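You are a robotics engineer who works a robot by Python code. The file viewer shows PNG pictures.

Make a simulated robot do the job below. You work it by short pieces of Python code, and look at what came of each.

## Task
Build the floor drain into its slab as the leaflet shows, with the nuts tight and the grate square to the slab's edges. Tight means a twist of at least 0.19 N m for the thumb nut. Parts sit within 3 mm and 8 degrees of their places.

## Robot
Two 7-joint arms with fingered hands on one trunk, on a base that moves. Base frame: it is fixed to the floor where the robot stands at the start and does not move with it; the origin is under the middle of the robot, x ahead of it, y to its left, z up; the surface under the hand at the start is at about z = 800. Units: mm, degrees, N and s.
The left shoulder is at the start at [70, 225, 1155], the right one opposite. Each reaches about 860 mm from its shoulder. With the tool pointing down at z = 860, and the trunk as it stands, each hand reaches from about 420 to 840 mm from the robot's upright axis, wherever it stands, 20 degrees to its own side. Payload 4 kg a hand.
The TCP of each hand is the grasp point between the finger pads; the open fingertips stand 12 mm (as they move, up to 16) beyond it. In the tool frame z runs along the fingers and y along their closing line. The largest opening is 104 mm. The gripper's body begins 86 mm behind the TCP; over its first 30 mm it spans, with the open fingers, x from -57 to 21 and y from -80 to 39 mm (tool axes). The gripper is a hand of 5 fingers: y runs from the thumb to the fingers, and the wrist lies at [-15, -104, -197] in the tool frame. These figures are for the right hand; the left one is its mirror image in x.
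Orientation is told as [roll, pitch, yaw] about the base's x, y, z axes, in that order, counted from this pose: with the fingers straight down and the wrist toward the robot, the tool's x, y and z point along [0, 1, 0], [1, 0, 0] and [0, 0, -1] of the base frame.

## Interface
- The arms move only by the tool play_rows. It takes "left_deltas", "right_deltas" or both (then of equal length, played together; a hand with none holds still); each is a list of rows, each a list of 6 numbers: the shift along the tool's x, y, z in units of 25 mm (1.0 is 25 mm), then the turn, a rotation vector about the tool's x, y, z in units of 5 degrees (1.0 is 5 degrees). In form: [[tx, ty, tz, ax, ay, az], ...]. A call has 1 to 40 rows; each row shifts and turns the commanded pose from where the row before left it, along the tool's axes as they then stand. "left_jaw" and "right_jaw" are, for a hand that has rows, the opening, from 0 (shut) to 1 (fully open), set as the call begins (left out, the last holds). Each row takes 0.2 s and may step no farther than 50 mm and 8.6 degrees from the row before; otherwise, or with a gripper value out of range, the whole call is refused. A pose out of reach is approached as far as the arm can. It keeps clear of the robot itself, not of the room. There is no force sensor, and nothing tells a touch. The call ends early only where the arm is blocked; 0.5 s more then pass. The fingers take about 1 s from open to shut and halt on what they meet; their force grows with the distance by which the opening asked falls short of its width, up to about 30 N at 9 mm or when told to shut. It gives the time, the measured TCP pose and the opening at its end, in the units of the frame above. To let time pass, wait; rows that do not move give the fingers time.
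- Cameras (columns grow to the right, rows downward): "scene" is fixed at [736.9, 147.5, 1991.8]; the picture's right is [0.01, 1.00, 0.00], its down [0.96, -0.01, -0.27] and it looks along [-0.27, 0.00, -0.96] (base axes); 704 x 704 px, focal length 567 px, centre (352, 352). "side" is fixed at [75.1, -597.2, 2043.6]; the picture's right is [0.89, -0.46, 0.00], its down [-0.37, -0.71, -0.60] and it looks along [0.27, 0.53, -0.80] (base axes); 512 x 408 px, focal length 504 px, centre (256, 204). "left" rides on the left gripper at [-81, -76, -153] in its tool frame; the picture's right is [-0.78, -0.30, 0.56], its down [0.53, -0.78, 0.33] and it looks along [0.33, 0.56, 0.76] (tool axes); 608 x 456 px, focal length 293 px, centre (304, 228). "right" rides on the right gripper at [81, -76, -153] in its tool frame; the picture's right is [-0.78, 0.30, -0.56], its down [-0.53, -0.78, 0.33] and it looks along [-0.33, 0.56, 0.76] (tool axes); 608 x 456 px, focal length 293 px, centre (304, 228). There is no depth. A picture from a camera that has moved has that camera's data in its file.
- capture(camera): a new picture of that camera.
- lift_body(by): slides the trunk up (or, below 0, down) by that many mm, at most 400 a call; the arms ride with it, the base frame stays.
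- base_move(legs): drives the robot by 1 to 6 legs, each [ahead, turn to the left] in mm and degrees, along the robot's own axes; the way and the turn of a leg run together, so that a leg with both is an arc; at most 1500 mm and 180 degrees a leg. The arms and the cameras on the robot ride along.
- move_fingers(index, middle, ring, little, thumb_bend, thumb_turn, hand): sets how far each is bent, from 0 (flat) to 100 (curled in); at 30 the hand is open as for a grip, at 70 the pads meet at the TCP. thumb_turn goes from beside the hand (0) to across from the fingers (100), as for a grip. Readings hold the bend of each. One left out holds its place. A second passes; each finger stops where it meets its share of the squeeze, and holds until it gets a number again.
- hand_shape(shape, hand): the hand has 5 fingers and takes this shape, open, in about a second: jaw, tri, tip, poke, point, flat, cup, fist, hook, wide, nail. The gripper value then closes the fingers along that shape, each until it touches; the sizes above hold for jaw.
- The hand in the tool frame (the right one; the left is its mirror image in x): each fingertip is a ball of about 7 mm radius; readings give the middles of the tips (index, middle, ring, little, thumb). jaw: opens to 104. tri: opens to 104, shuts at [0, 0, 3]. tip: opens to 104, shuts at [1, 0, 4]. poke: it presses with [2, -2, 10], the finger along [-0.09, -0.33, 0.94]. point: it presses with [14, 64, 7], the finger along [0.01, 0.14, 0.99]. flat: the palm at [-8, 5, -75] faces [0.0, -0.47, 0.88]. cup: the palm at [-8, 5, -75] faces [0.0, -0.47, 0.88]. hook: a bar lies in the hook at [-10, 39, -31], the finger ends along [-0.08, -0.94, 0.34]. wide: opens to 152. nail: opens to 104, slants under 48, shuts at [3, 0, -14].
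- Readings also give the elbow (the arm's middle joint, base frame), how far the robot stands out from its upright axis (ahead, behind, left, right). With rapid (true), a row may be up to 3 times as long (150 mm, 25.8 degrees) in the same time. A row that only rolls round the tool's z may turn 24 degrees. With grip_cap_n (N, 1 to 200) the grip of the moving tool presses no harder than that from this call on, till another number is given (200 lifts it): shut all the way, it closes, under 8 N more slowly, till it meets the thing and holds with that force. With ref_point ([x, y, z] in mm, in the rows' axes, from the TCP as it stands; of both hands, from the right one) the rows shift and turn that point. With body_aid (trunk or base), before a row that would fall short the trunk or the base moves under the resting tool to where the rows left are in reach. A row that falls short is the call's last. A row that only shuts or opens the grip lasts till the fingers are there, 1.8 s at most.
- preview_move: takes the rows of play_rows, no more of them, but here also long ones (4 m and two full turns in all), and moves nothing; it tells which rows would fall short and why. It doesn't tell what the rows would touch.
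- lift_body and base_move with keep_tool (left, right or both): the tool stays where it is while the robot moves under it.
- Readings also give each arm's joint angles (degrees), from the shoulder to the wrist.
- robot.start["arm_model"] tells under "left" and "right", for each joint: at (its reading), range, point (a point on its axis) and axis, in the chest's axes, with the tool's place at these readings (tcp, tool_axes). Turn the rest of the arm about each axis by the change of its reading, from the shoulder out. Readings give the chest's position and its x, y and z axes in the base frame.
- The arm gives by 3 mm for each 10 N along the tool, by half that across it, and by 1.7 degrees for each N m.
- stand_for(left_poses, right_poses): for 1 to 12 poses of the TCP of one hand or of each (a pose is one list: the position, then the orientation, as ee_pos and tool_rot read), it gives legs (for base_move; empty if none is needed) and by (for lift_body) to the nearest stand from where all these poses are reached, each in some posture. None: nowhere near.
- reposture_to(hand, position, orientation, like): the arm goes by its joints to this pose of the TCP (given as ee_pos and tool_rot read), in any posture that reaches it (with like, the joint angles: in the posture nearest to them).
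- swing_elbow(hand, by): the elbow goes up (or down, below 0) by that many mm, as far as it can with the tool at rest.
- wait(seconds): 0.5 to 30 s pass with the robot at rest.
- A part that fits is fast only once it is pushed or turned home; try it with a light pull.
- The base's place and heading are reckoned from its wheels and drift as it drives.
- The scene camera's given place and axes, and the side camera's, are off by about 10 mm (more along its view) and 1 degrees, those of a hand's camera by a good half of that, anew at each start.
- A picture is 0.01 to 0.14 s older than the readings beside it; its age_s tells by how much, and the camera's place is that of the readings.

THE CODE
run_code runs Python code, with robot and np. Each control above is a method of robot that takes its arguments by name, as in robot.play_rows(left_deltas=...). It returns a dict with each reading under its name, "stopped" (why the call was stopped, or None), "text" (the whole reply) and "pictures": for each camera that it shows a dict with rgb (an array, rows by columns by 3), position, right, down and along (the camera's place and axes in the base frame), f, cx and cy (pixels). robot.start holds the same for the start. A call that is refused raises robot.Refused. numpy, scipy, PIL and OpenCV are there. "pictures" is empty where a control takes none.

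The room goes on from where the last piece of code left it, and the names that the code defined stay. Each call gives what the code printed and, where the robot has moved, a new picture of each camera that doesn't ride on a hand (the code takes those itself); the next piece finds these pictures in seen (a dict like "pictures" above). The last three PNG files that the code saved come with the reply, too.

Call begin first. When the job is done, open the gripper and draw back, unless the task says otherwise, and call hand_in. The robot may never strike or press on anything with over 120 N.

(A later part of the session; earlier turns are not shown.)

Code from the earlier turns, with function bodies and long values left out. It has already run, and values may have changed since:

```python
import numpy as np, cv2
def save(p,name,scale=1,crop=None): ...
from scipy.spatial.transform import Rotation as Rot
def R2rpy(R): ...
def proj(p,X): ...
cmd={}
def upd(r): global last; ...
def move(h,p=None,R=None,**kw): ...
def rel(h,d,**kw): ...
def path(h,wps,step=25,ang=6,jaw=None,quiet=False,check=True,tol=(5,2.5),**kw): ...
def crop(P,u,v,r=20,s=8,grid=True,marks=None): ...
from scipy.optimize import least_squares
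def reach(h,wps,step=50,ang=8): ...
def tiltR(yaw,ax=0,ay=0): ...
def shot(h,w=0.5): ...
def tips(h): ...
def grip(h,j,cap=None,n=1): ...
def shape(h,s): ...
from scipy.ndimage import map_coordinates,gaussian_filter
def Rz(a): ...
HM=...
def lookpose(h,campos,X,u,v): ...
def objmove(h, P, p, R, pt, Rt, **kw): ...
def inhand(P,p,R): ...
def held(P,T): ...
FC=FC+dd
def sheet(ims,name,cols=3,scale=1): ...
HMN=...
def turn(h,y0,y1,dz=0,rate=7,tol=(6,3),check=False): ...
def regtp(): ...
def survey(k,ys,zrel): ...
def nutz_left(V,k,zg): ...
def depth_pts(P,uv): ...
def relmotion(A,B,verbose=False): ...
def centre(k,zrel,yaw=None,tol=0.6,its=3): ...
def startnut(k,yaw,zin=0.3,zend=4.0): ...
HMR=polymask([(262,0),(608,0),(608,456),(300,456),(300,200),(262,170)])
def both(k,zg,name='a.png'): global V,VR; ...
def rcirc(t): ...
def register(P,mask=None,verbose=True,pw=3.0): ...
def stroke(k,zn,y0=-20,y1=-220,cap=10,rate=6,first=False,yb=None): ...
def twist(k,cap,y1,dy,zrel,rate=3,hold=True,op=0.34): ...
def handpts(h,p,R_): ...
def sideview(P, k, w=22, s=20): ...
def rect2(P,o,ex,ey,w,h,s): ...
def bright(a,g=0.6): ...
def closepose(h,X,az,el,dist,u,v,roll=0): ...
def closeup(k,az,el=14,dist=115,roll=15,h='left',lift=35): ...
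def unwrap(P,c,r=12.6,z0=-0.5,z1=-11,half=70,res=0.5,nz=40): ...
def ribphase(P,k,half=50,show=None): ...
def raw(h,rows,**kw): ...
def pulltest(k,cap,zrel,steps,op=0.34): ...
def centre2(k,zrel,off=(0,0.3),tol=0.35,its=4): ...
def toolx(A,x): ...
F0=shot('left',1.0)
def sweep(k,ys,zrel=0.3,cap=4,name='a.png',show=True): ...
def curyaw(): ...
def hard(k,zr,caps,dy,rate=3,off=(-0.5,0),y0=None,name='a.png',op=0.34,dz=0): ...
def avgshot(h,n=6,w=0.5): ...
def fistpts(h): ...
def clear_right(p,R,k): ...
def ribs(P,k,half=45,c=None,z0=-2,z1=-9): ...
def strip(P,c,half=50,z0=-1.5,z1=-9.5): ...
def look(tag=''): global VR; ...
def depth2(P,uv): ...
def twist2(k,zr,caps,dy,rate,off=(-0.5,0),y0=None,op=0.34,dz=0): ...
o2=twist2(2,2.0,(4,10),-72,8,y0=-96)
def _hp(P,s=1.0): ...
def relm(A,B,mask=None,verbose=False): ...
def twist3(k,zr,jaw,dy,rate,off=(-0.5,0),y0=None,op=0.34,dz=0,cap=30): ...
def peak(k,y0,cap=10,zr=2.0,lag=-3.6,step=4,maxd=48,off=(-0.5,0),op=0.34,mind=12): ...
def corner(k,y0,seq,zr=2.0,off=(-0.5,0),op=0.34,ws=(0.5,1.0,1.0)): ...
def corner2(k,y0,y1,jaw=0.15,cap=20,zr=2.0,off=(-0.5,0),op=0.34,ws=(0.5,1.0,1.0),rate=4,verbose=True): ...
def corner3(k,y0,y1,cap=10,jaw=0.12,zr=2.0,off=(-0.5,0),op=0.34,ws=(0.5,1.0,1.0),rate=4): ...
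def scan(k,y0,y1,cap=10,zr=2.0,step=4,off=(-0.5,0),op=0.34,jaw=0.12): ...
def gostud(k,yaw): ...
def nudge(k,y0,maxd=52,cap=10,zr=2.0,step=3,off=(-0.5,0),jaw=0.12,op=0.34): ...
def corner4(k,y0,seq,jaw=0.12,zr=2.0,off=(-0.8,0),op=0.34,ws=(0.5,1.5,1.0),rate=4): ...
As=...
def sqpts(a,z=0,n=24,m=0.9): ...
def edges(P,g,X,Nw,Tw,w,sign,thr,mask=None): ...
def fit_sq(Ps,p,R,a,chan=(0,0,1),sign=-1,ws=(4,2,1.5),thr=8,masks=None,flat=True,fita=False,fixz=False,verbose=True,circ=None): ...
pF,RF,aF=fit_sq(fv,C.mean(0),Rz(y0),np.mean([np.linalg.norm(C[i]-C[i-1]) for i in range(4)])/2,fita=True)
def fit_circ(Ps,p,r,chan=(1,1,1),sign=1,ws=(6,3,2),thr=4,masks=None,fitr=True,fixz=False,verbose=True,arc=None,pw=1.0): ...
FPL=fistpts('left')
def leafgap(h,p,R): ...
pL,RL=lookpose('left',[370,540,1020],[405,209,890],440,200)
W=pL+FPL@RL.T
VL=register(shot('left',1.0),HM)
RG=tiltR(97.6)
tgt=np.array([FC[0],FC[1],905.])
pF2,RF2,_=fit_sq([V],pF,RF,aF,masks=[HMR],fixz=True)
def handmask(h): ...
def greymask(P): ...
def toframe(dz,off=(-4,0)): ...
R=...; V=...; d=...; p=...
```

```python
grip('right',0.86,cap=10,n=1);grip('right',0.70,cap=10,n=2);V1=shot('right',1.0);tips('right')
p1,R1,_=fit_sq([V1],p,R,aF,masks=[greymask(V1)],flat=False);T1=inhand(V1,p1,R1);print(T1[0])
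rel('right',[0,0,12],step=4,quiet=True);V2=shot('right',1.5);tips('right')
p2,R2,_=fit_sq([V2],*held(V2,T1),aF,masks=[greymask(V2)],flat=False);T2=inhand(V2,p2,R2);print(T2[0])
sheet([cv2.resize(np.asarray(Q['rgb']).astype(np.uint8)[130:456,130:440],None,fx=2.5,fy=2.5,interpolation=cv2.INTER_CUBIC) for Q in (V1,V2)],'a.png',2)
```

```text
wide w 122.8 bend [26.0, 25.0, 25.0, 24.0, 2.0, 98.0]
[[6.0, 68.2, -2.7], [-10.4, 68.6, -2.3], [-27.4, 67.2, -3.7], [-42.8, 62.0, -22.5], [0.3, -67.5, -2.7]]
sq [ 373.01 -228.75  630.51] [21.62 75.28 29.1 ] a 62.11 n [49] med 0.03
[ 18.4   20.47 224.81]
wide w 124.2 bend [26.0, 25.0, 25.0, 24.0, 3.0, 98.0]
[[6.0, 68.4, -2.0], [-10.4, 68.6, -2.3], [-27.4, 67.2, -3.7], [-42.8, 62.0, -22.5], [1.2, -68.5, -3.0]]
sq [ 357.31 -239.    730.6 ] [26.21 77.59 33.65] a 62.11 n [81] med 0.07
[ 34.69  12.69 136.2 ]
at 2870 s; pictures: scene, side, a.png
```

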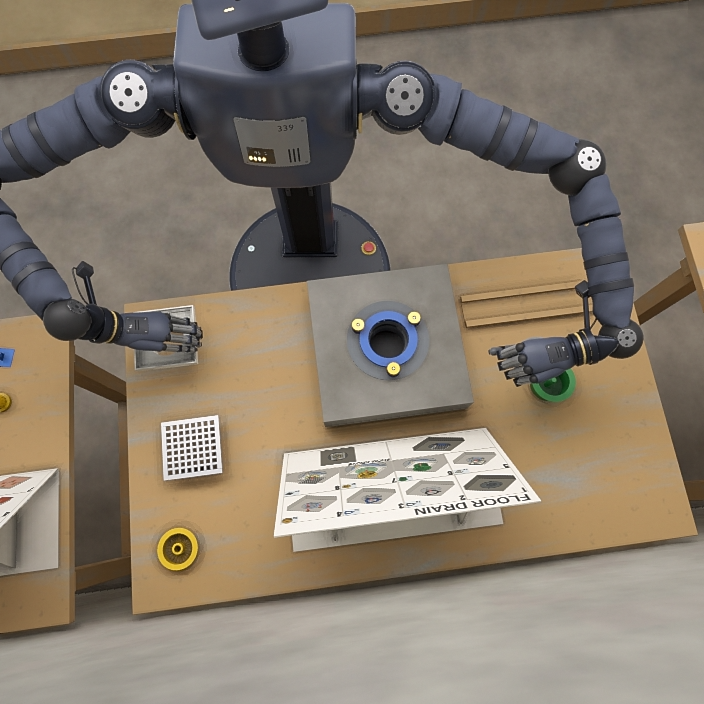

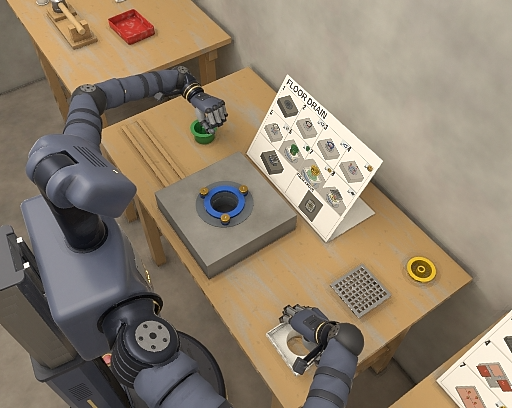

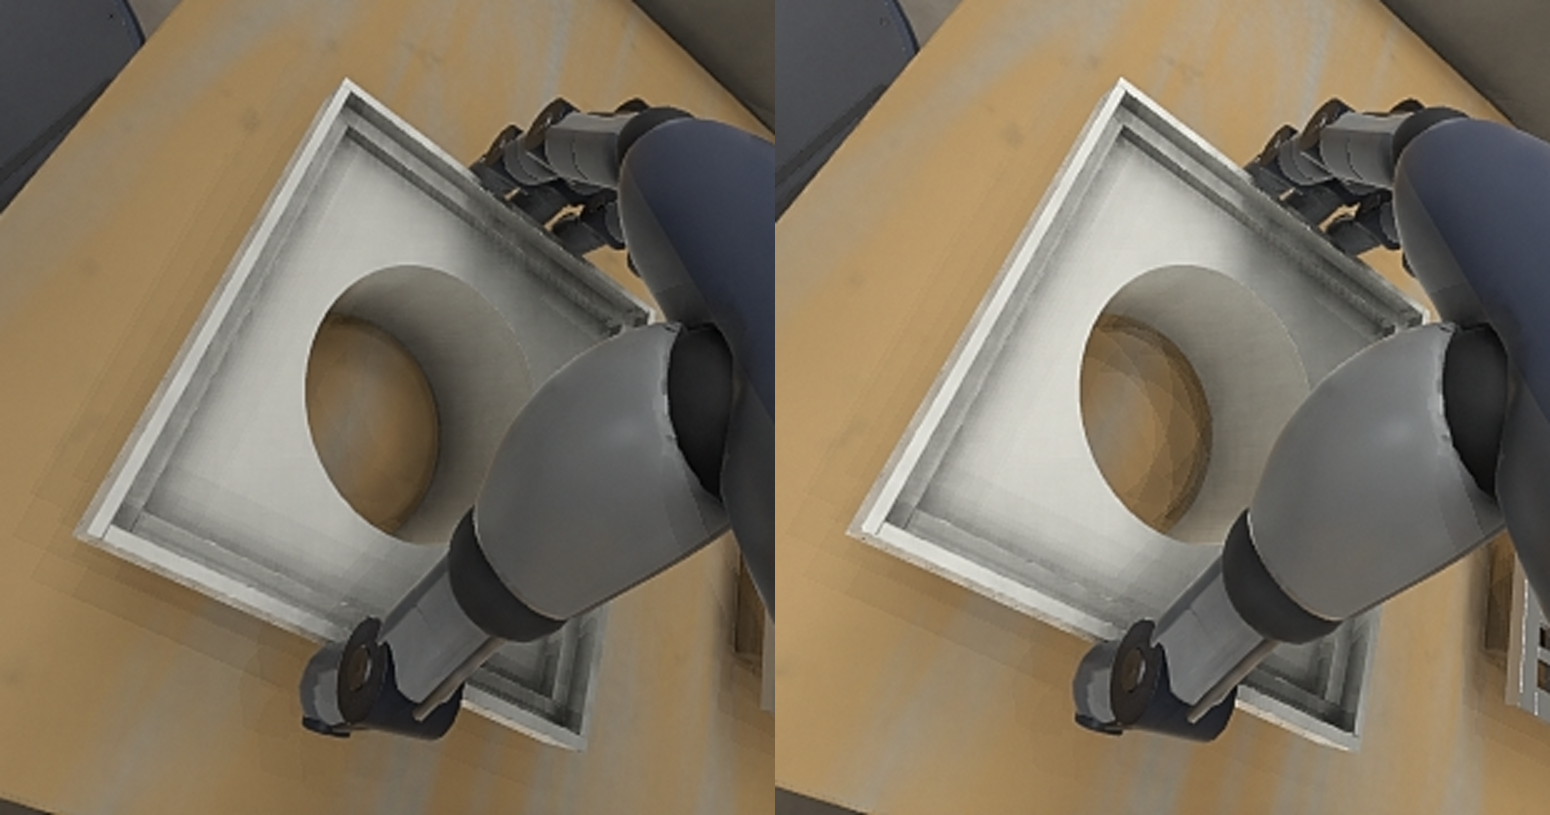

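```python
def fit_gen(Ps,parts,p,R,ws=(4,2,1.5),masks=None,prior=(3,3,3,3,3,3),verbose=True):
    # parts: (points, normals, tangents, channel, sign, threshold, selector)
    p0=np.array(p,float);R0_=np.array(R,float);x=np.zeros(6)
    pose=lambda x:(p0+x[:3],Rot.from_rotvec(np.radians(x[3:6])).as_matrix()@R0_)
    for w in ws:
        p,R=pose(x);D=[]
        for i,P in enumerate(Ps):
            img=np.asarray(P['rgb']).astype(float)
            for Q,N,T,ch,sg,thr,sel in parts:
                g=img@np.array(ch,float)/np.abs(ch).sum();X=p+Q@R.T
                ok,e,n=edges(P,g,X,N@R.T,T@R.T,w,sg,thr,masks[i] if masks else None)
                if sel: ok&=sel(P,X,N@R.T,p,R)
                D.append((P,Q[ok],e[ok],n[ok]))
        def res(x):
            p,R=pose(x)
            return np.concatenate([np.einsum('ij,ij->i',proj(P,p+Q@R.T)-e,n) for P,Q,e,n in D if len(Q)]+[x/np.array(prior)*0.6])
        s=least_squares(res,x,loss='soft_l1',f_scale=0.4);x=s.x
    p,R=pose(x)
    if verbose: print('fit',p,Rot.from_matrix(R).as_euler('xyz',degrees=True),'n',[len(d[1]) for d in D],'med',round(float(np.median(np.abs(s.fun))),2))
    return p,R
def cpts(r,z,step=4):
    a=np.radians(np.arange(0,360,step));U=np.stack([np.cos(a),np.sin(a),0*a],1);return r*U+[0,0,z],U,np.cross([0,0,1],U)
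def through(r,z):
    def f(P,X,N,p,R):
        o=R.T@(P['position']-p);Y=(X-p)@R;t=(z-o[2])/(Y[:,2]-o[2]);Z=o+(Y-o)*t[:,None];return np.hypot(Z[:,0],Z[:,1])<r-1.5
    return f
FRP=[(*sqpts(aF),(0,0,1),-1,8,None),(*cpts(36.2,-10.9),(1,1,1),1,4,None),(*cpts(36.2,-62),(1,1,1),0,3,through(36.2,-10.9))]
def hmask(P):
    # the hand as it looks now: thumb and palm by polygon, fingers by their darkness
    m=np.zeros((456,608),np.uint8)
    cv2.fillPoly(m,[np.array([(608,456),(608,170),(400,165),(370,180),(372,255),(335,275),(315,300),(312,335),(275,372),(247,392),(247,430),(315,432),(325,402),(350,380),(400,360),(440,345),(440,456)])],1)
    cv2.fillPoly(m,[np.array([(312,200),(345,160),(400,160),(400,245),(365,240)])],1)
    return m>0
GM=hmask(V1)
p0_,R0__=fit_gen([V],FRP,p,R,masks=[GM]);T0=inhand(V,p0_,R0__);print(T0[0])
p1,R1=fit_gen([V1],FRP,*held(V1,T0),masks=[GM]);T1=inhand(V1,p1,R1);print(T1[0])
p2,R2=fit_gen([V2],FRP,*held(V2,T1),masks=[GM]);T2=inhand(V2,p2,R2);print(T2[0])
rel('right',[0,0,112],step=12,quiet=True)
V3=shot('right',1.0);p3,R3=fit_gen([V3],FRP,*held(V3,T2),masks=[GM]);T3=inhand(V3,p3,R3);print(T3[0]);tips('right')
Q=np.vstack([q[0] for q in FRP]);save(crop(V3,290,295,150,4,marks=proj(V3,p3+Q@R3.T)),'a.png')
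```

```text
fit [ 397.04 -247.54  864.85] [-0.11  0.13  7.58] n [48, 60, 38] med 0.3
[-3.26 -0.47 -9.6 ]
fit [ 397.28 -248.16  863.8 ] [1.11 0.03 7.65] n [47, 57, 40] med 0.47
[-3.43 -1.21 -8.51]
fit [ 396.75 -248.21  875.18] [0.66 0.49 7.37] n [49, 52, 39] med 0.25
[-3.19 -1.22 -8.43]
fit [ 398.52 -249.3   985.68] [ 0.09 -1.1   7.41] n [46, 59, 36] med 0.11
[-3.75 -0.97 -6.55]
wide w 121.5 bend [27.0, 26.0, 26.0, 24.0, 2.0, 98.0]
[[6.6, 67.1, -2.1], [-11.2, 67.1, -2.2], [-27.1, 65.5, -3.4], [-42.8, 62.0, -22.5], [-0.2, -69.2, -3.3]]
at 2873 s; pictures: scene, side, a.png
```

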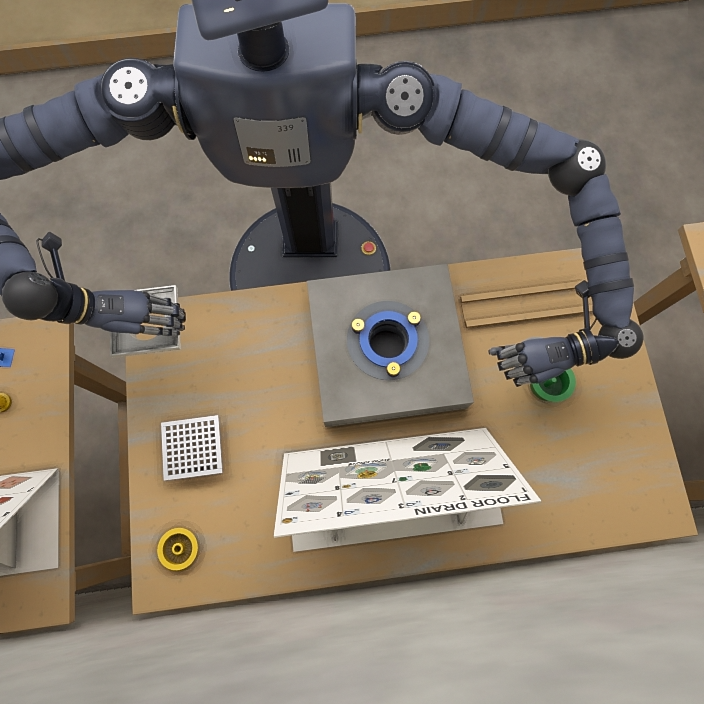

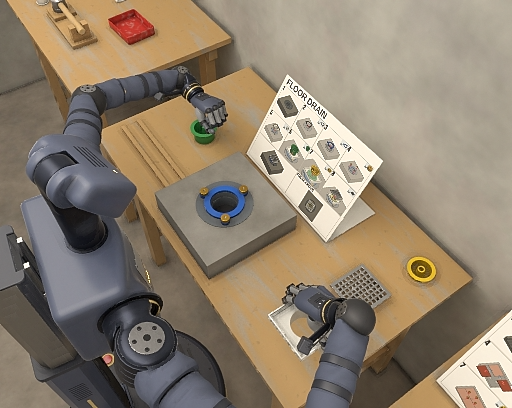

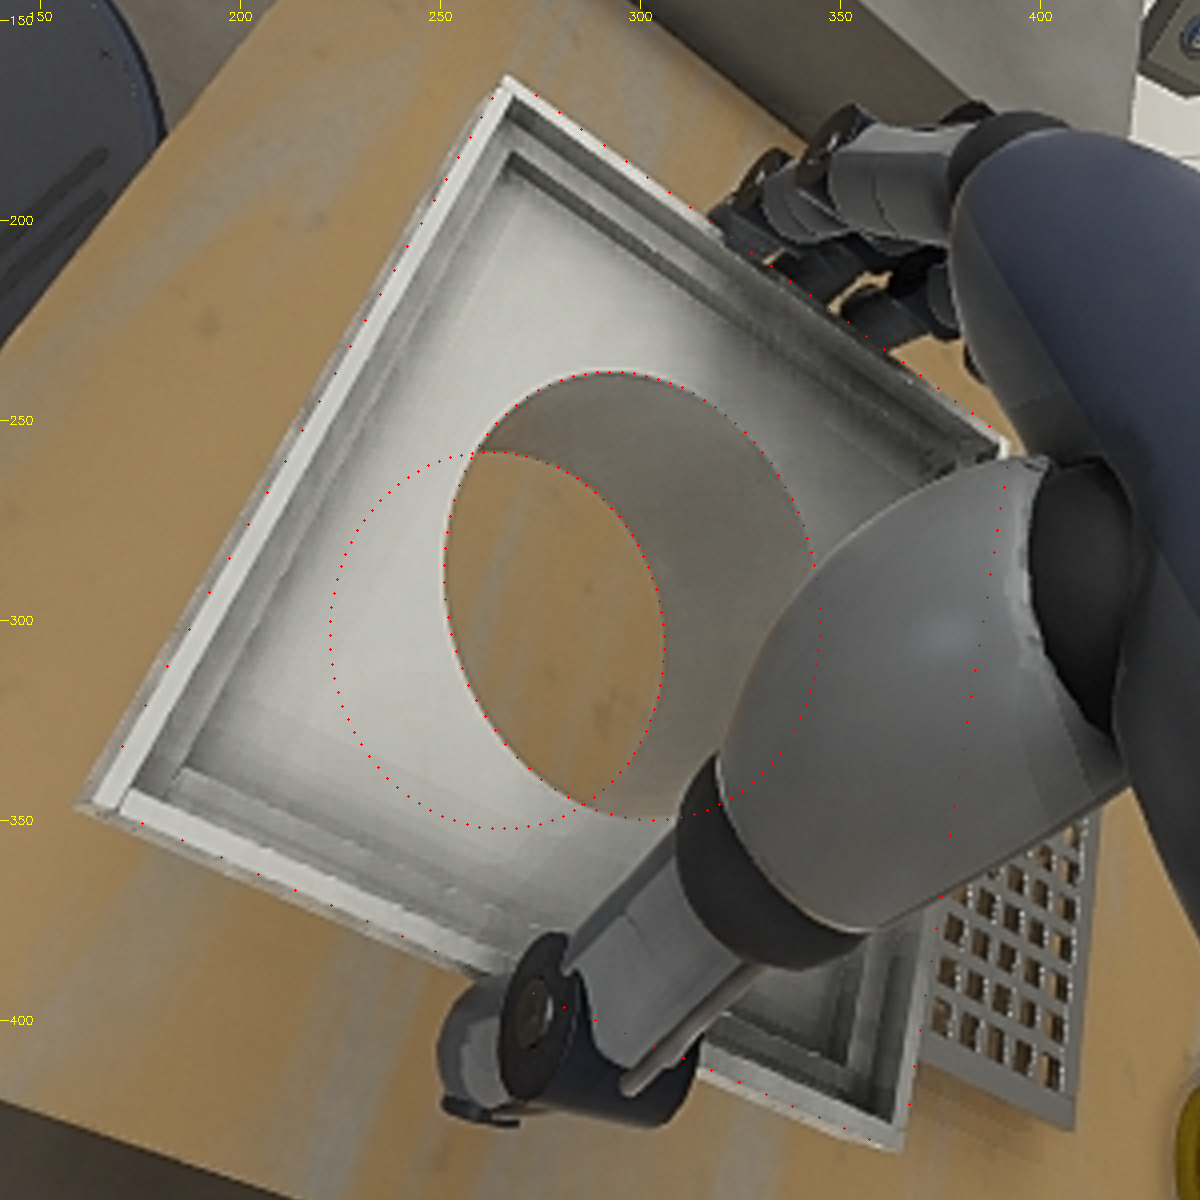

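```python
RS=Rz(7.7);BC=np.array([FC[0],FC[1],0.])
objmove('right',V3,p3,R3,BC+[0,0,985],RS,step=20,quiet=True)
V4=shot('right',1.5);p4,R4=fit_gen([V4],FRP,*held(V4,T3),masks=[GM]);T4=inhand(V4,p4,R4);print(T4[0])
objmove('right',V4,p4,R4,BC+[0,0,963],RS,step=6,quiet=True)
V5=shot('right',1.5);p5,R5=fit_gen([V5],FRP,*held(V5,T4),masks=[GM]);T5=inhand(V5,p5,R5);print(T5[0])
VL=register(shot('left',0),HM)
ring=np.vstack([BC+cpts(41,884.5)[0],BC+cpts(84.3,876,6)[0]])
tube=p5+np.vstack([cpts(39,-62)[0],sqpts(aF)[0],sqpts(aF,-14)[0]])@R5.T
sheet([crop(V5,270,295,130,3,marks=proj(V5,ring)),crop(VL,*proj(VL,BC+[0,0,910]),110,4,marks=proj(VL,tube))],'a.png',2)
```

```text
fit [405.82 208.48 986.88] [0.25 0.12 7.55] n [46, 59, 40] med 0.24
[-3.36 -1.96 -7.81]
fit [403.96 209.75 960.82] [-0.5   0.12  7.37] n [51, 59, 40] med 0.08
[-3.63 -0.96 -6.57]
reg [-0.28  1.2   0.26] 134 0.29
at 2883 s; pictures: scene, side, a.png
```

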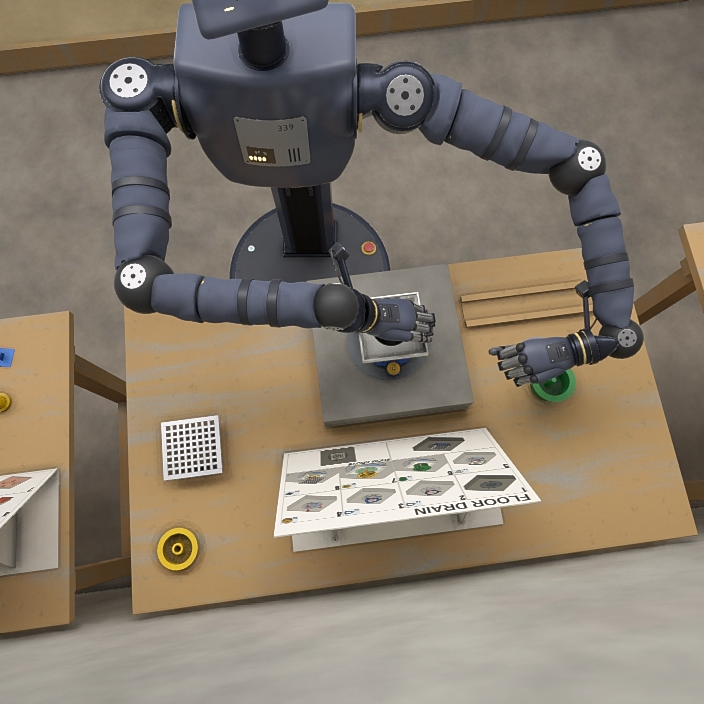

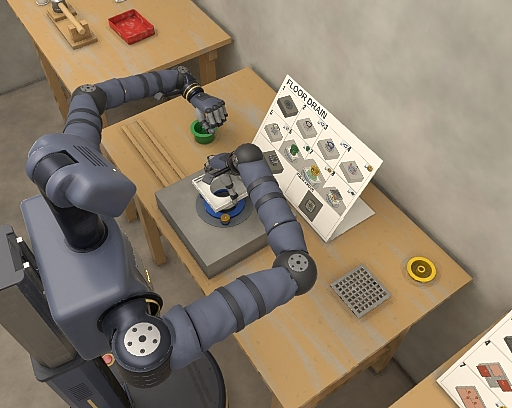

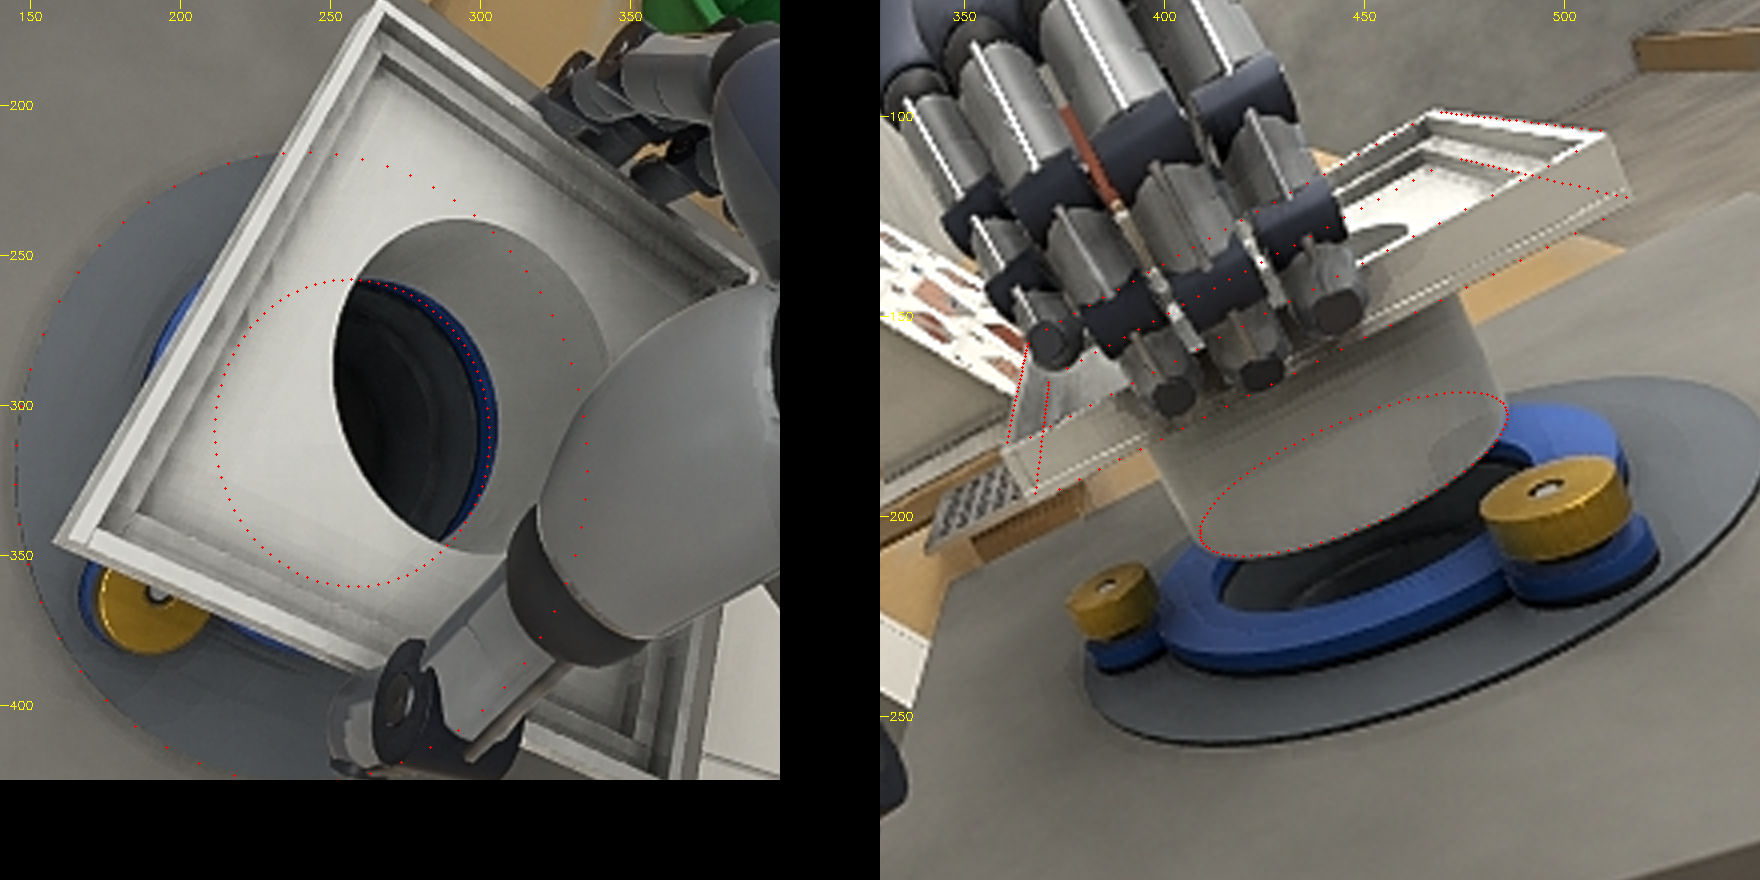

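```python
def framemask(P,p,R,grow=5):
    m=GM.astype(np.uint8).copy()
    Q=np.array([[sx*(aF+1),sy*(aF+1),z] for sx in(-1,1) for sy in (-1,1) for z in (0,-14)])
    cv2.fillConvexPoly(m,cv2.convexHull(proj(P,p+Q@R.T).astype(np.int32)),1)
    return cv2.dilate(m,np.ones((2*grow+1,)*2,np.uint8))>0
def seeframe(T,w=1.5):
    V=shot('right',w);p,R=fit_gen([V],FRP,*held(V,T),masks=[GM],verbose=False)
    Vr=register(V,framemask(V,p,R),verbose=False,pw=1.5);sh=Vr['tp']-V['tp'];p=p+sh
    b=p+R@[0,0,-62];print('reg',sh.round(2),'top',(p-BC).round(2),'bottom',(b-BC).round(2),'rot',Rot.from_matrix(R).as_euler('xyz',degrees=True).round(2),'in hand',inhand(Vr,p,R)[0].round(1))
    return Vr,p,R,inhand(Vr,p,R)
def tubeleft(p,R,r=39.5):
    VL=register(shot('left',0),HM,verbose=False)
    d=(VL['position']-p);d[2]=0;d/=np.linalg.norm(d);e=np.cross([0,0,1],d);g=np.asarray(VL['rgb']).astype(float)@np.array([1,0,-1.])/2;o=[]
    D=np.linalg.norm((VL['position']-p)[:2]);c=r/D
    for sg in (1,-1):
        u=c*d+sg*np.sqrt(1-c*c)*e;zz=np.linspace(-58,-40,10);X=p+np.outer(zz,R[:,2])+r*u
        gg=np.asarray(VL['rgb']).astype(float);best=[]
        for ch in ((1,1,1),(1,0,-1)):
            ok,E,n=edges(VL,gg@np.array(ch,float)/np.abs(ch).sum(),X,np.tile(u,(10,1)),np.tile(R[:,2],(10,1)),3,0,3)
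            sc=np.einsum('ij,ij->i',proj(VL,X+u)-proj(VL,X),n);best+=list((np.einsum('ij,ij->i',E-proj(VL,X),n)/sc)[ok])
        o.append(np.median(best) if best else np.nan)
    print('  left camera: tube offset along',e.round(2),'%.2f'%((o[0]-o[1])/2),'radius %.2f'%(r+(o[0]+o[1])/2));return VL
V,p,R,T=seeframe(T5,0.5);VL=tubeleft(p,R)
for z in (952,949.5):
    objmove('right',V,p,R,BC+[0,0,z],RS,step=4,quiet=True);V,p,R,T=seeframe(T);VL=tubeleft(p,R)
tube=p+np.vstack([cpts(39.5,-62)[0],sqpts(aF)[0],sqpts(aF,-14)[0]])@R.T
sheet([crop(V,270,295,130,3,marks=proj(V,ring)),crop(VL,*proj(VL,BC+[0,0,900]),80,6,marks=proj(VL,tube))],'a.png',2)
```

```text
reg [ 0.06 -0.52 -0.07] top [ -1.5    0.13 960.61] bottom [ -1.5   -0.48 898.61] rot [-0.56  0.07  7.48] in hand [-3.6 -0.8 -6.4]
  left camera: tube offset along [-1.   -0.09  0.  ] -0.85 radius 39.94
reg [-0.54 -0.24 -0.23] top [ -0.52  -0.11 952.08] bottom [ -1.35  -0.49 890.09] rot [-0.24  0.81  8.03] in hand [-3.9 -1.  -6.2]
  left camera: tube offset along [-1.   -0.09  0.  ] -0.52 radius 40.02
reg [-0.94 -0.41  0.01] top [  0.36   0.04 949.3 ] bottom [  0.19   0.31 887.3 ] rot [0.27 0.13 7.16] in hand [-3.5 -1.2 -6.5]
  left camera: tube offset along [-1.  -0.1  0. ] -0.65 radius 40.15
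at 2888 s; pictures: scene, side, a.png
```

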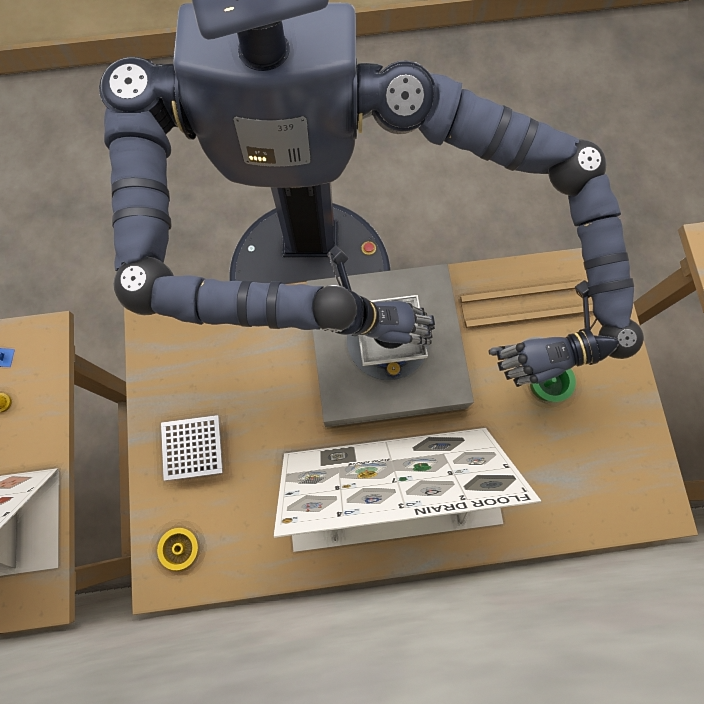

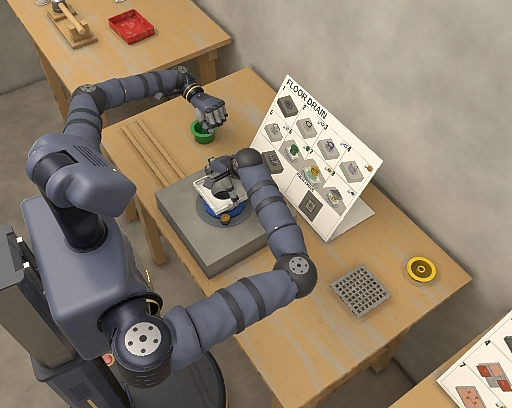

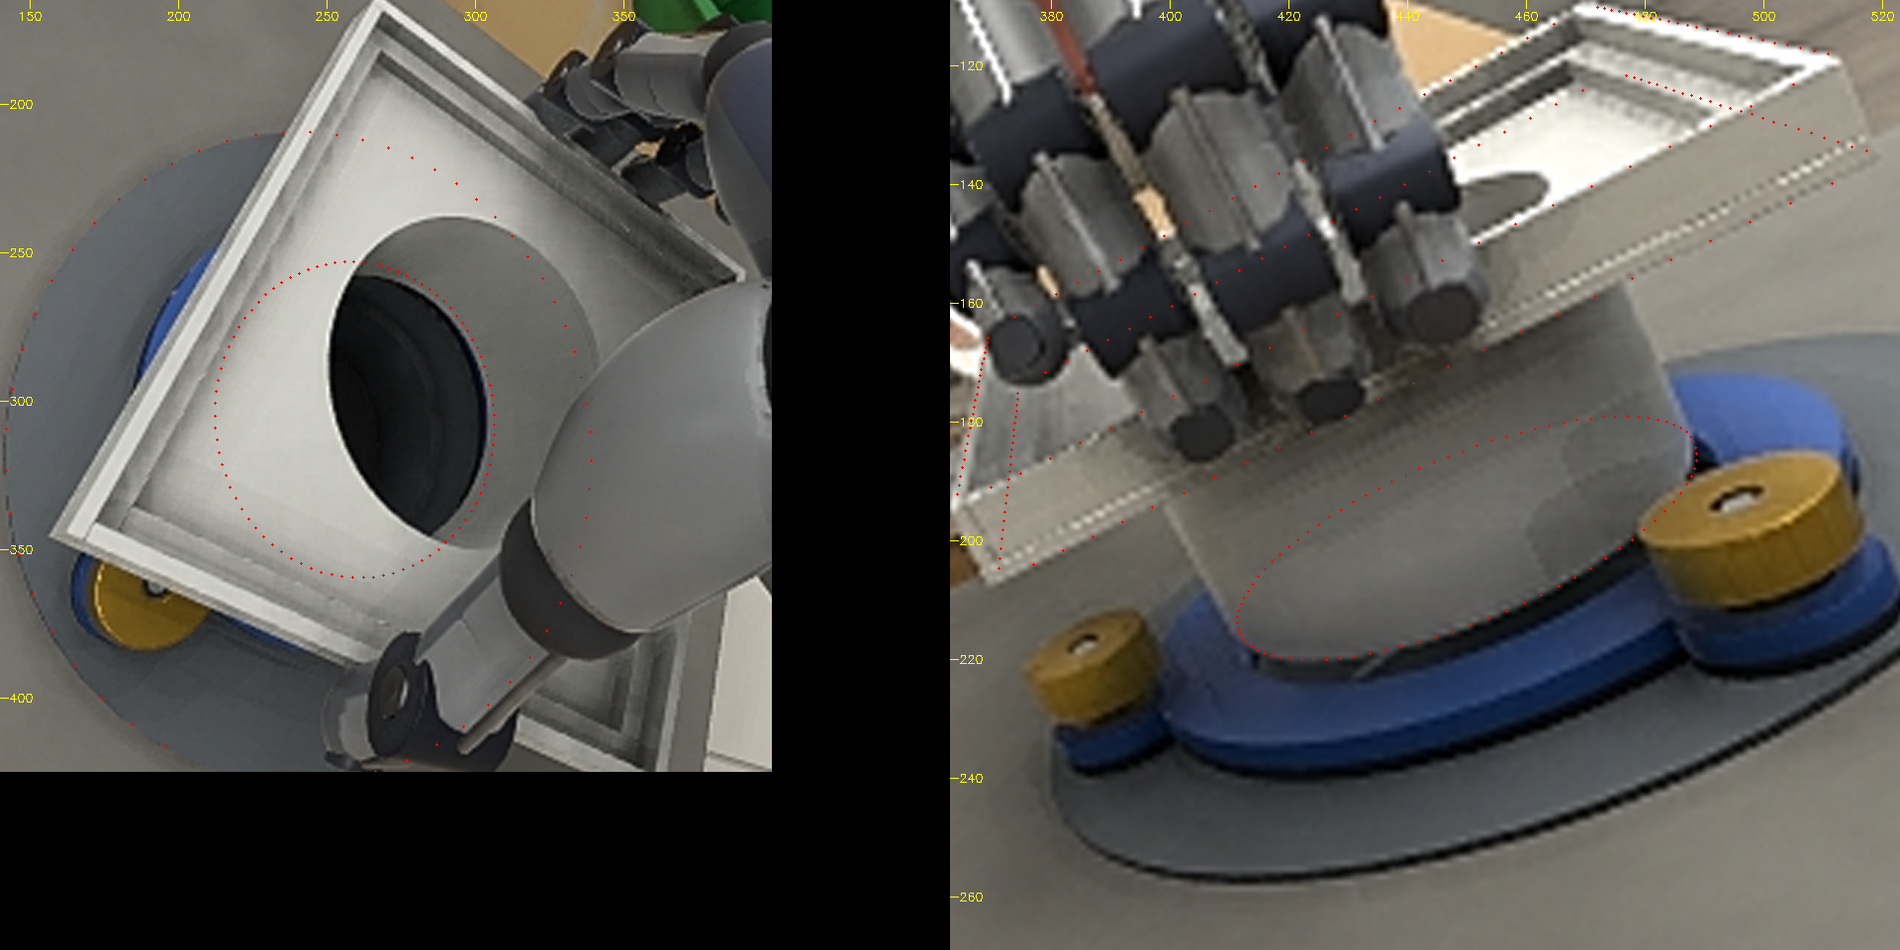

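```python
rel('right',[-0.5,-0.2,-6],step=1.5,quiet=True,check=False);V,p,R,T=seeframe(T)
if p[2]<945:
    rel('right',[-(p-BC)[0]*0.5-0.3,-(p-BC)[1]*0.5,-9],step=1.5,quiet=True,check=False);V,p,R,T=seeframe(T)
VL=tubeleft(p,R)
tube=p+np.vstack([cpts(39.5,-62)[0],sqpts(aF)[0],sqpts(aF,-14)[0]])@R.T
sheet([crop(V,270,295,130,3),crop(VL,*proj(VL,BC+[0,0,900]),80,6,marks=proj(VL,tube))],'a.png',2)
```

```text
reg [ 0.08 -0.28 -0.23] top [ -1.36  -2.19 943.57] bottom [ -0.99  -1.36 881.58] rot [ 0.71 -0.44  7.56] in hand [-1.9 -2.4 -7.7]
reg [-0.28 -1.01 -0.39] top [ -1.66  -1.14 934.69] bottom [ -1.59  -0.28 872.69] rot [ 0.79 -0.17  7.47] in hand [-1.5 -2.4 -7.6]
  left camera: tube offset along [-1.   -0.09  0.  ] -1.60 radius 40.27
at 2895 s; pictures: scene, side, a.png
```

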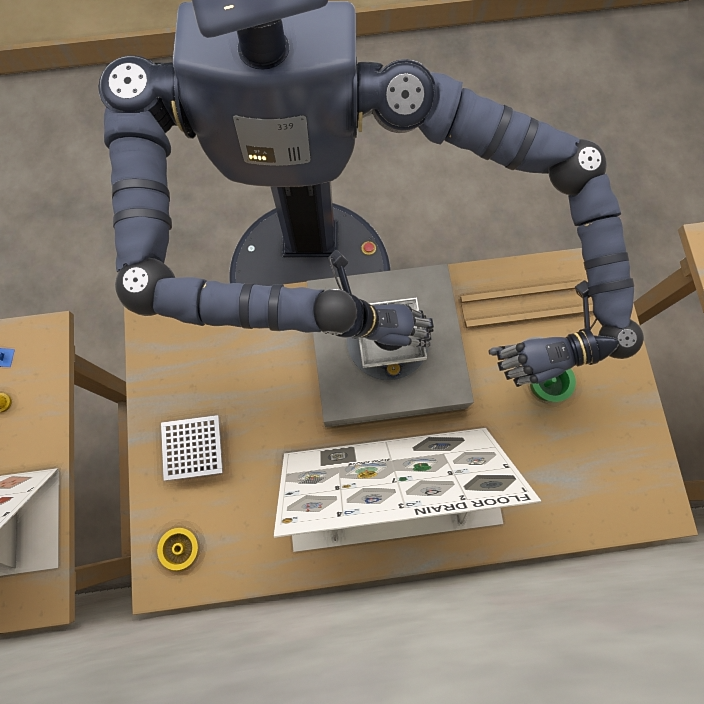

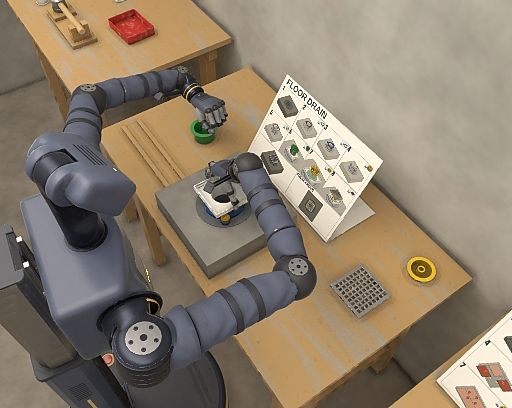

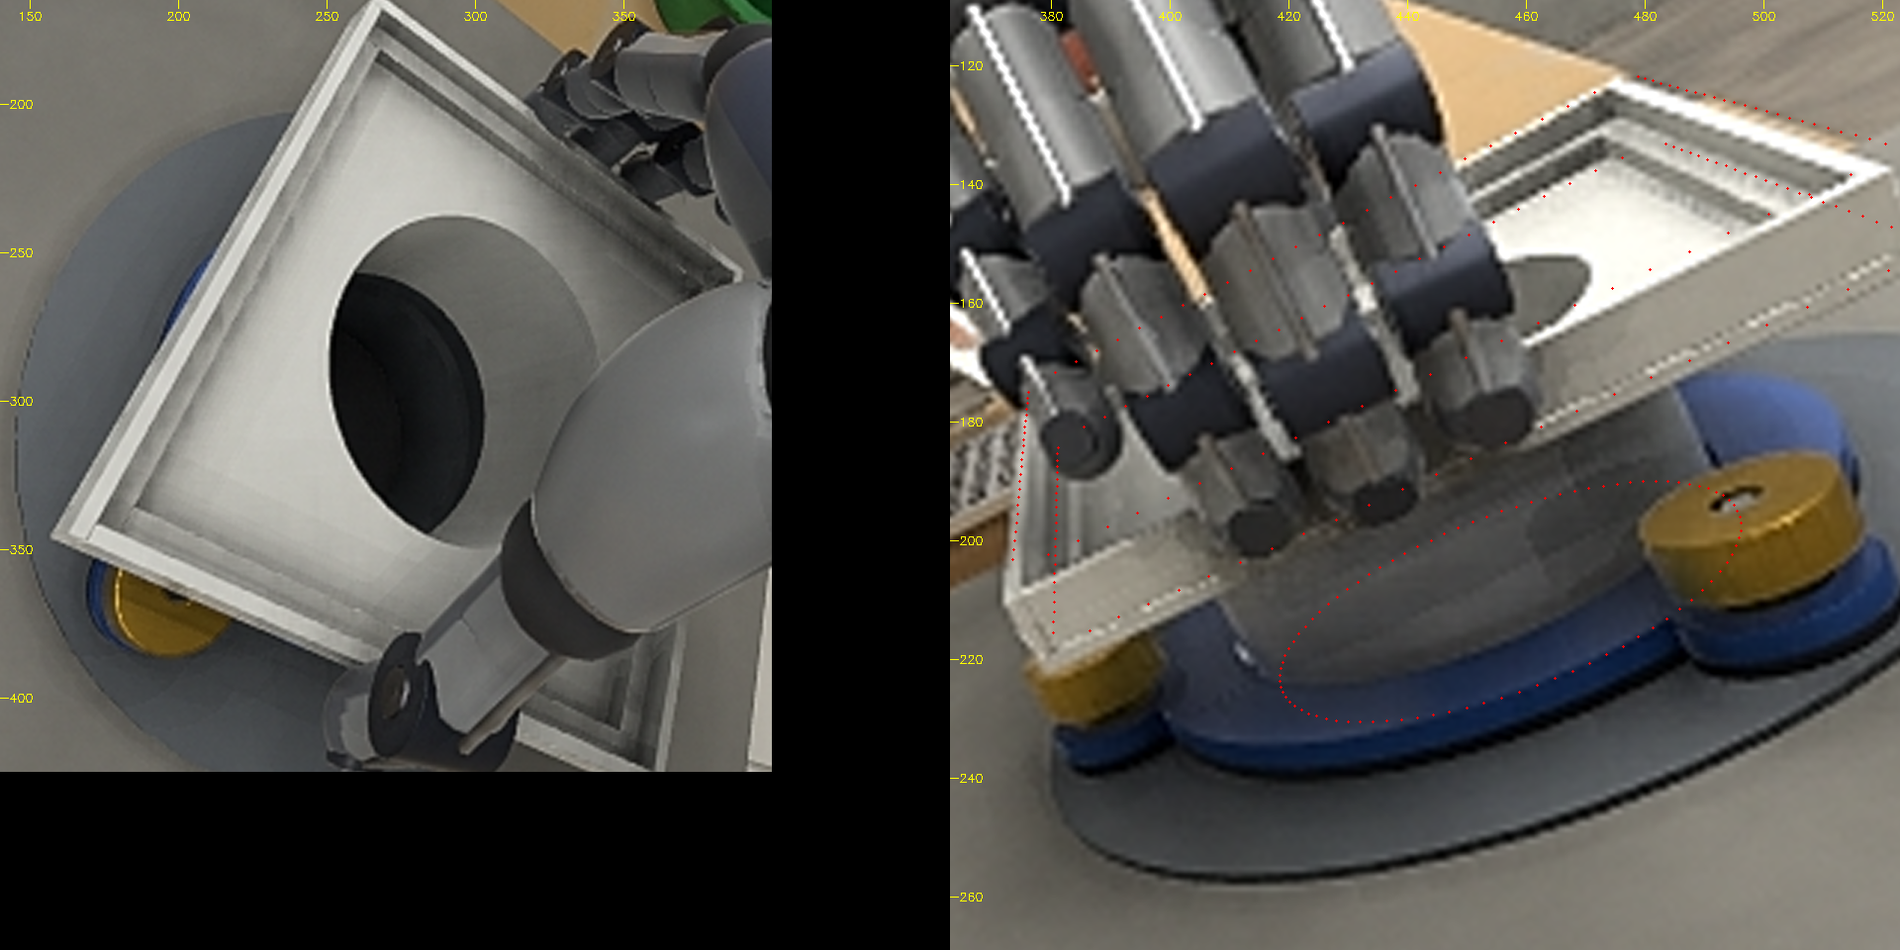

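```python
def zleft(VL,z0):
    # height of the tray's near top edge and corners from the left camera
    g=np.asarray(VL['rgb']).astype(float).mean(2);best=[]
    X=np.array([BC+RS@[x,aF,0] for x in np.linspace(-56,-30,12)])
    zs=np.arange(z0-6,z0+6,0.1);pr=np.array([map_coordinates(g,(proj(VL,X+[0,0,z])-.5).T[::-1],order=1).mean() for z in zs])
    d=np.gradient(gaussian_filter(pr,3));return zs[d.argmax()]
zc=933;Tf=T5
for s in (0,6,5,4,3,3):
    if s: rel('right',[0,0,-s],step=1.5,quiet=True,check=False,tol=(6,3))
    V=shot('right',1.0);VL=register(shot('left',0),HM,verbose=False);z=zleft(VL,zc-s)
    print(s,'cmd',cmd['right'][0][2].round(1),'tcp',V['tp'],'tray top',round(z,1),'step',round(z-zc,1));dz=z-zc;zc=z
    if s and dz>-0.55*s: break
sheet([crop(V,270,295,130,3),crop(VL,*proj(VL,BC+[0,0,900]),80,6)],'a.png',2)
```

```text
0 cmd 926.6 tcp [402.09 211.44 927.64] tray top 933.5 step 0.5
6 cmd 920.6 tcp [402.18 211.93 923.03] tray top 928.2 step -5.3
5 cmd 915.6 tcp [401.59 211.57 917.65] tray top 923.6 step -4.6
4 cmd 911.6 tcp [401.42 211.67 914.39] tray top 919.0 step -4.6
3 cmd 908.6 tcp [402.11 211.59 911.99] tray top 917.6 step -1.4
at 2904 s; pictures: scene, side, a.png
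```

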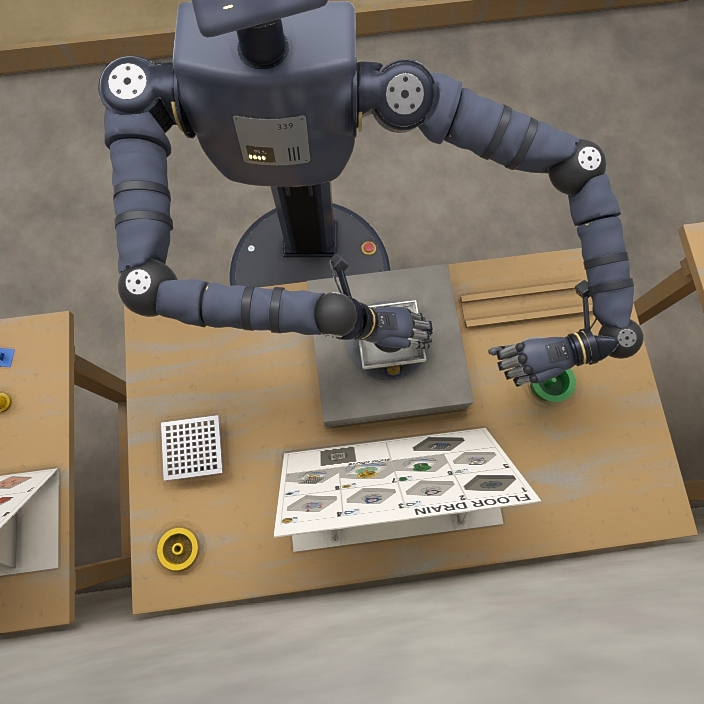

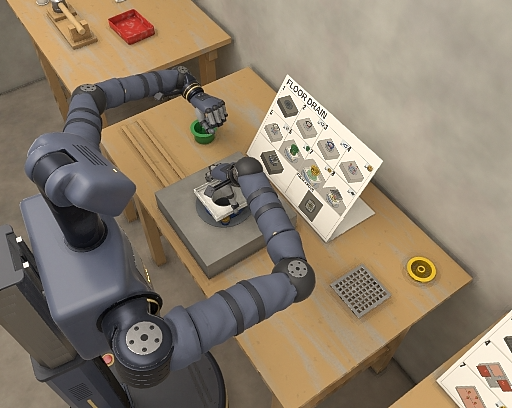

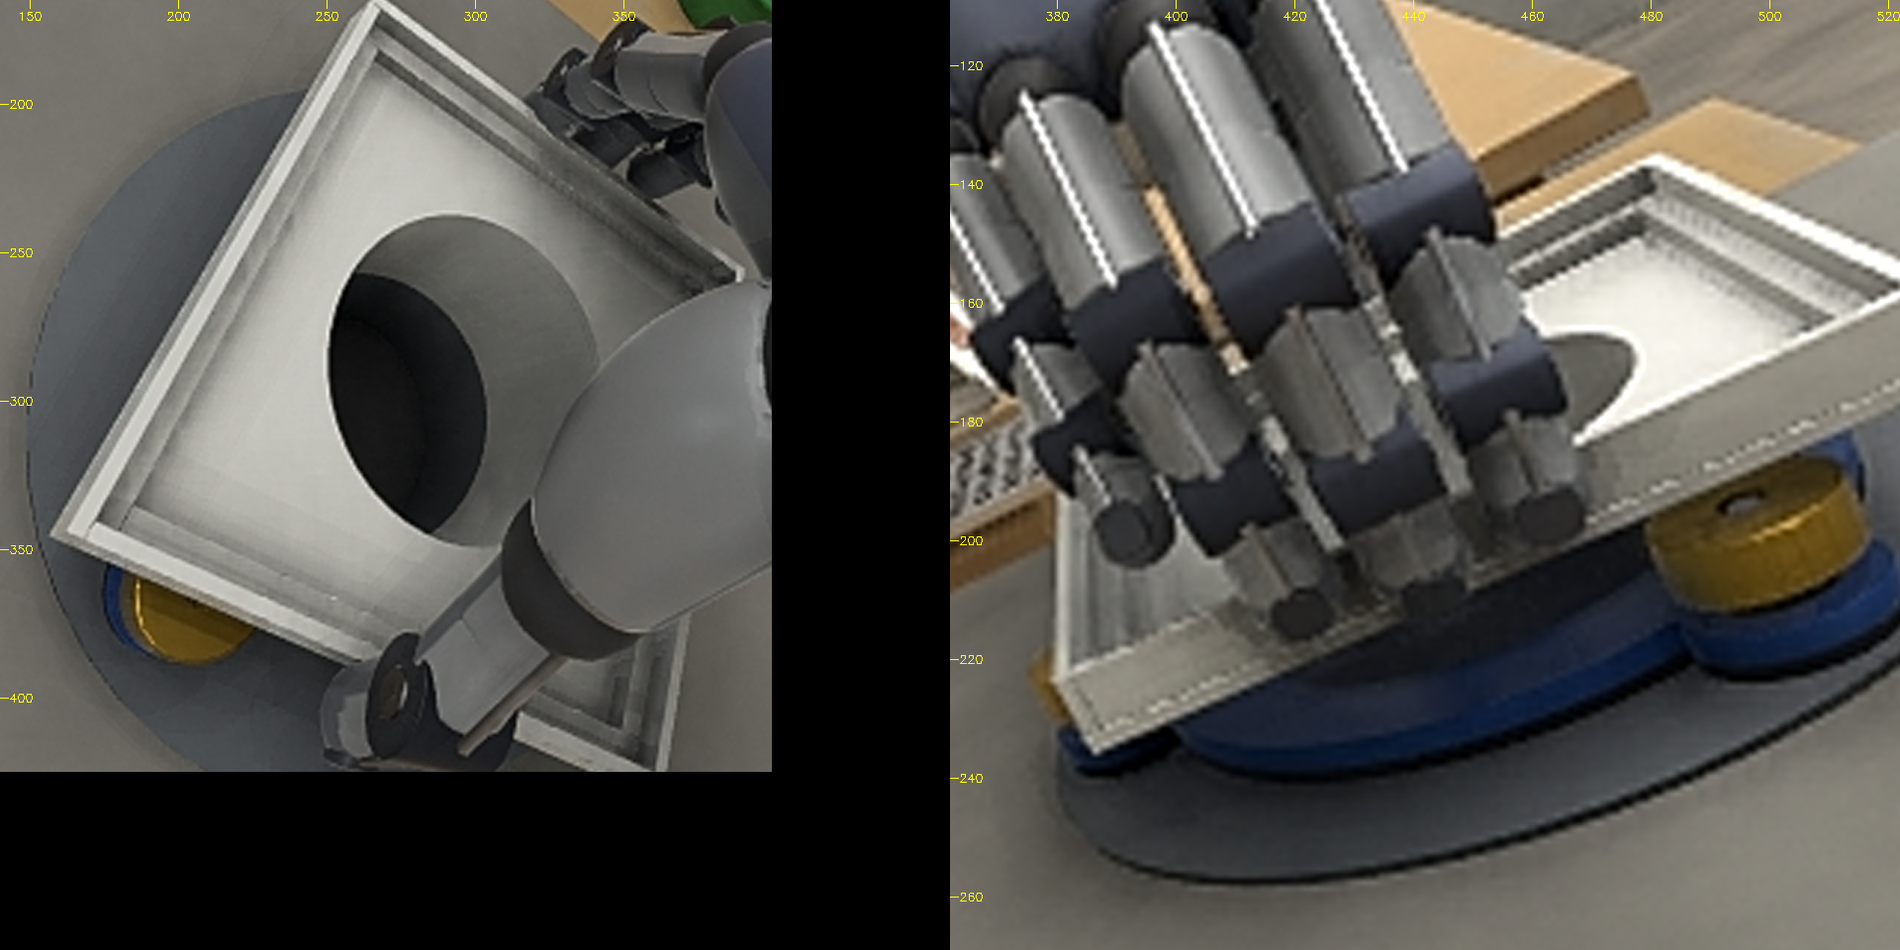

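```python
def borewall(P,r=40.5,z0=890,z1=820,half=50,s=8):
    d=(BC-P['position'])[:2];a0=np.arctan2(d[1],d[0]);an=a0+np.radians(np.linspace(half,-half,300));zz=np.arange(z0,z1,-1/s)
    A_,Z_=np.meshgrid(an,zz);X=np.stack([BC[0]+r*np.cos(A_),BC[1]+r*np.sin(A_),Z_],-1);m=(proj(P,X)-.5).astype(np.float32)
    o=bright(np.clip(cv2.remap(np.asarray(P['rgb']).astype(np.float32),m[...,0],m[...,1],cv2.INTER_CUBIC)*2.2,0,255),0.7)
    for z in range(z0,z1,-5): y=int((z0-z)*s);cv2.line(o,(0,y),(10,y),(255,255,0),1);cv2.putText(o,str(z),(12,y+4),0,0.4,(255,255,0),1)
    return o
Ps=[register(Q,HMN,verbose=False) for Q in (o2[2],F0,As[-1])]
sheet([borewall(Q) for Q in Ps]+[cv2.resize(bright(np.clip(crop(Ps[0],*proj(Ps[0],BC+[0,0,865]),110,3).astype(float)*2,0,255),0.7),(560,560))],'a.png',4)
```

```text
at 2904 s; pictures: a.png
```

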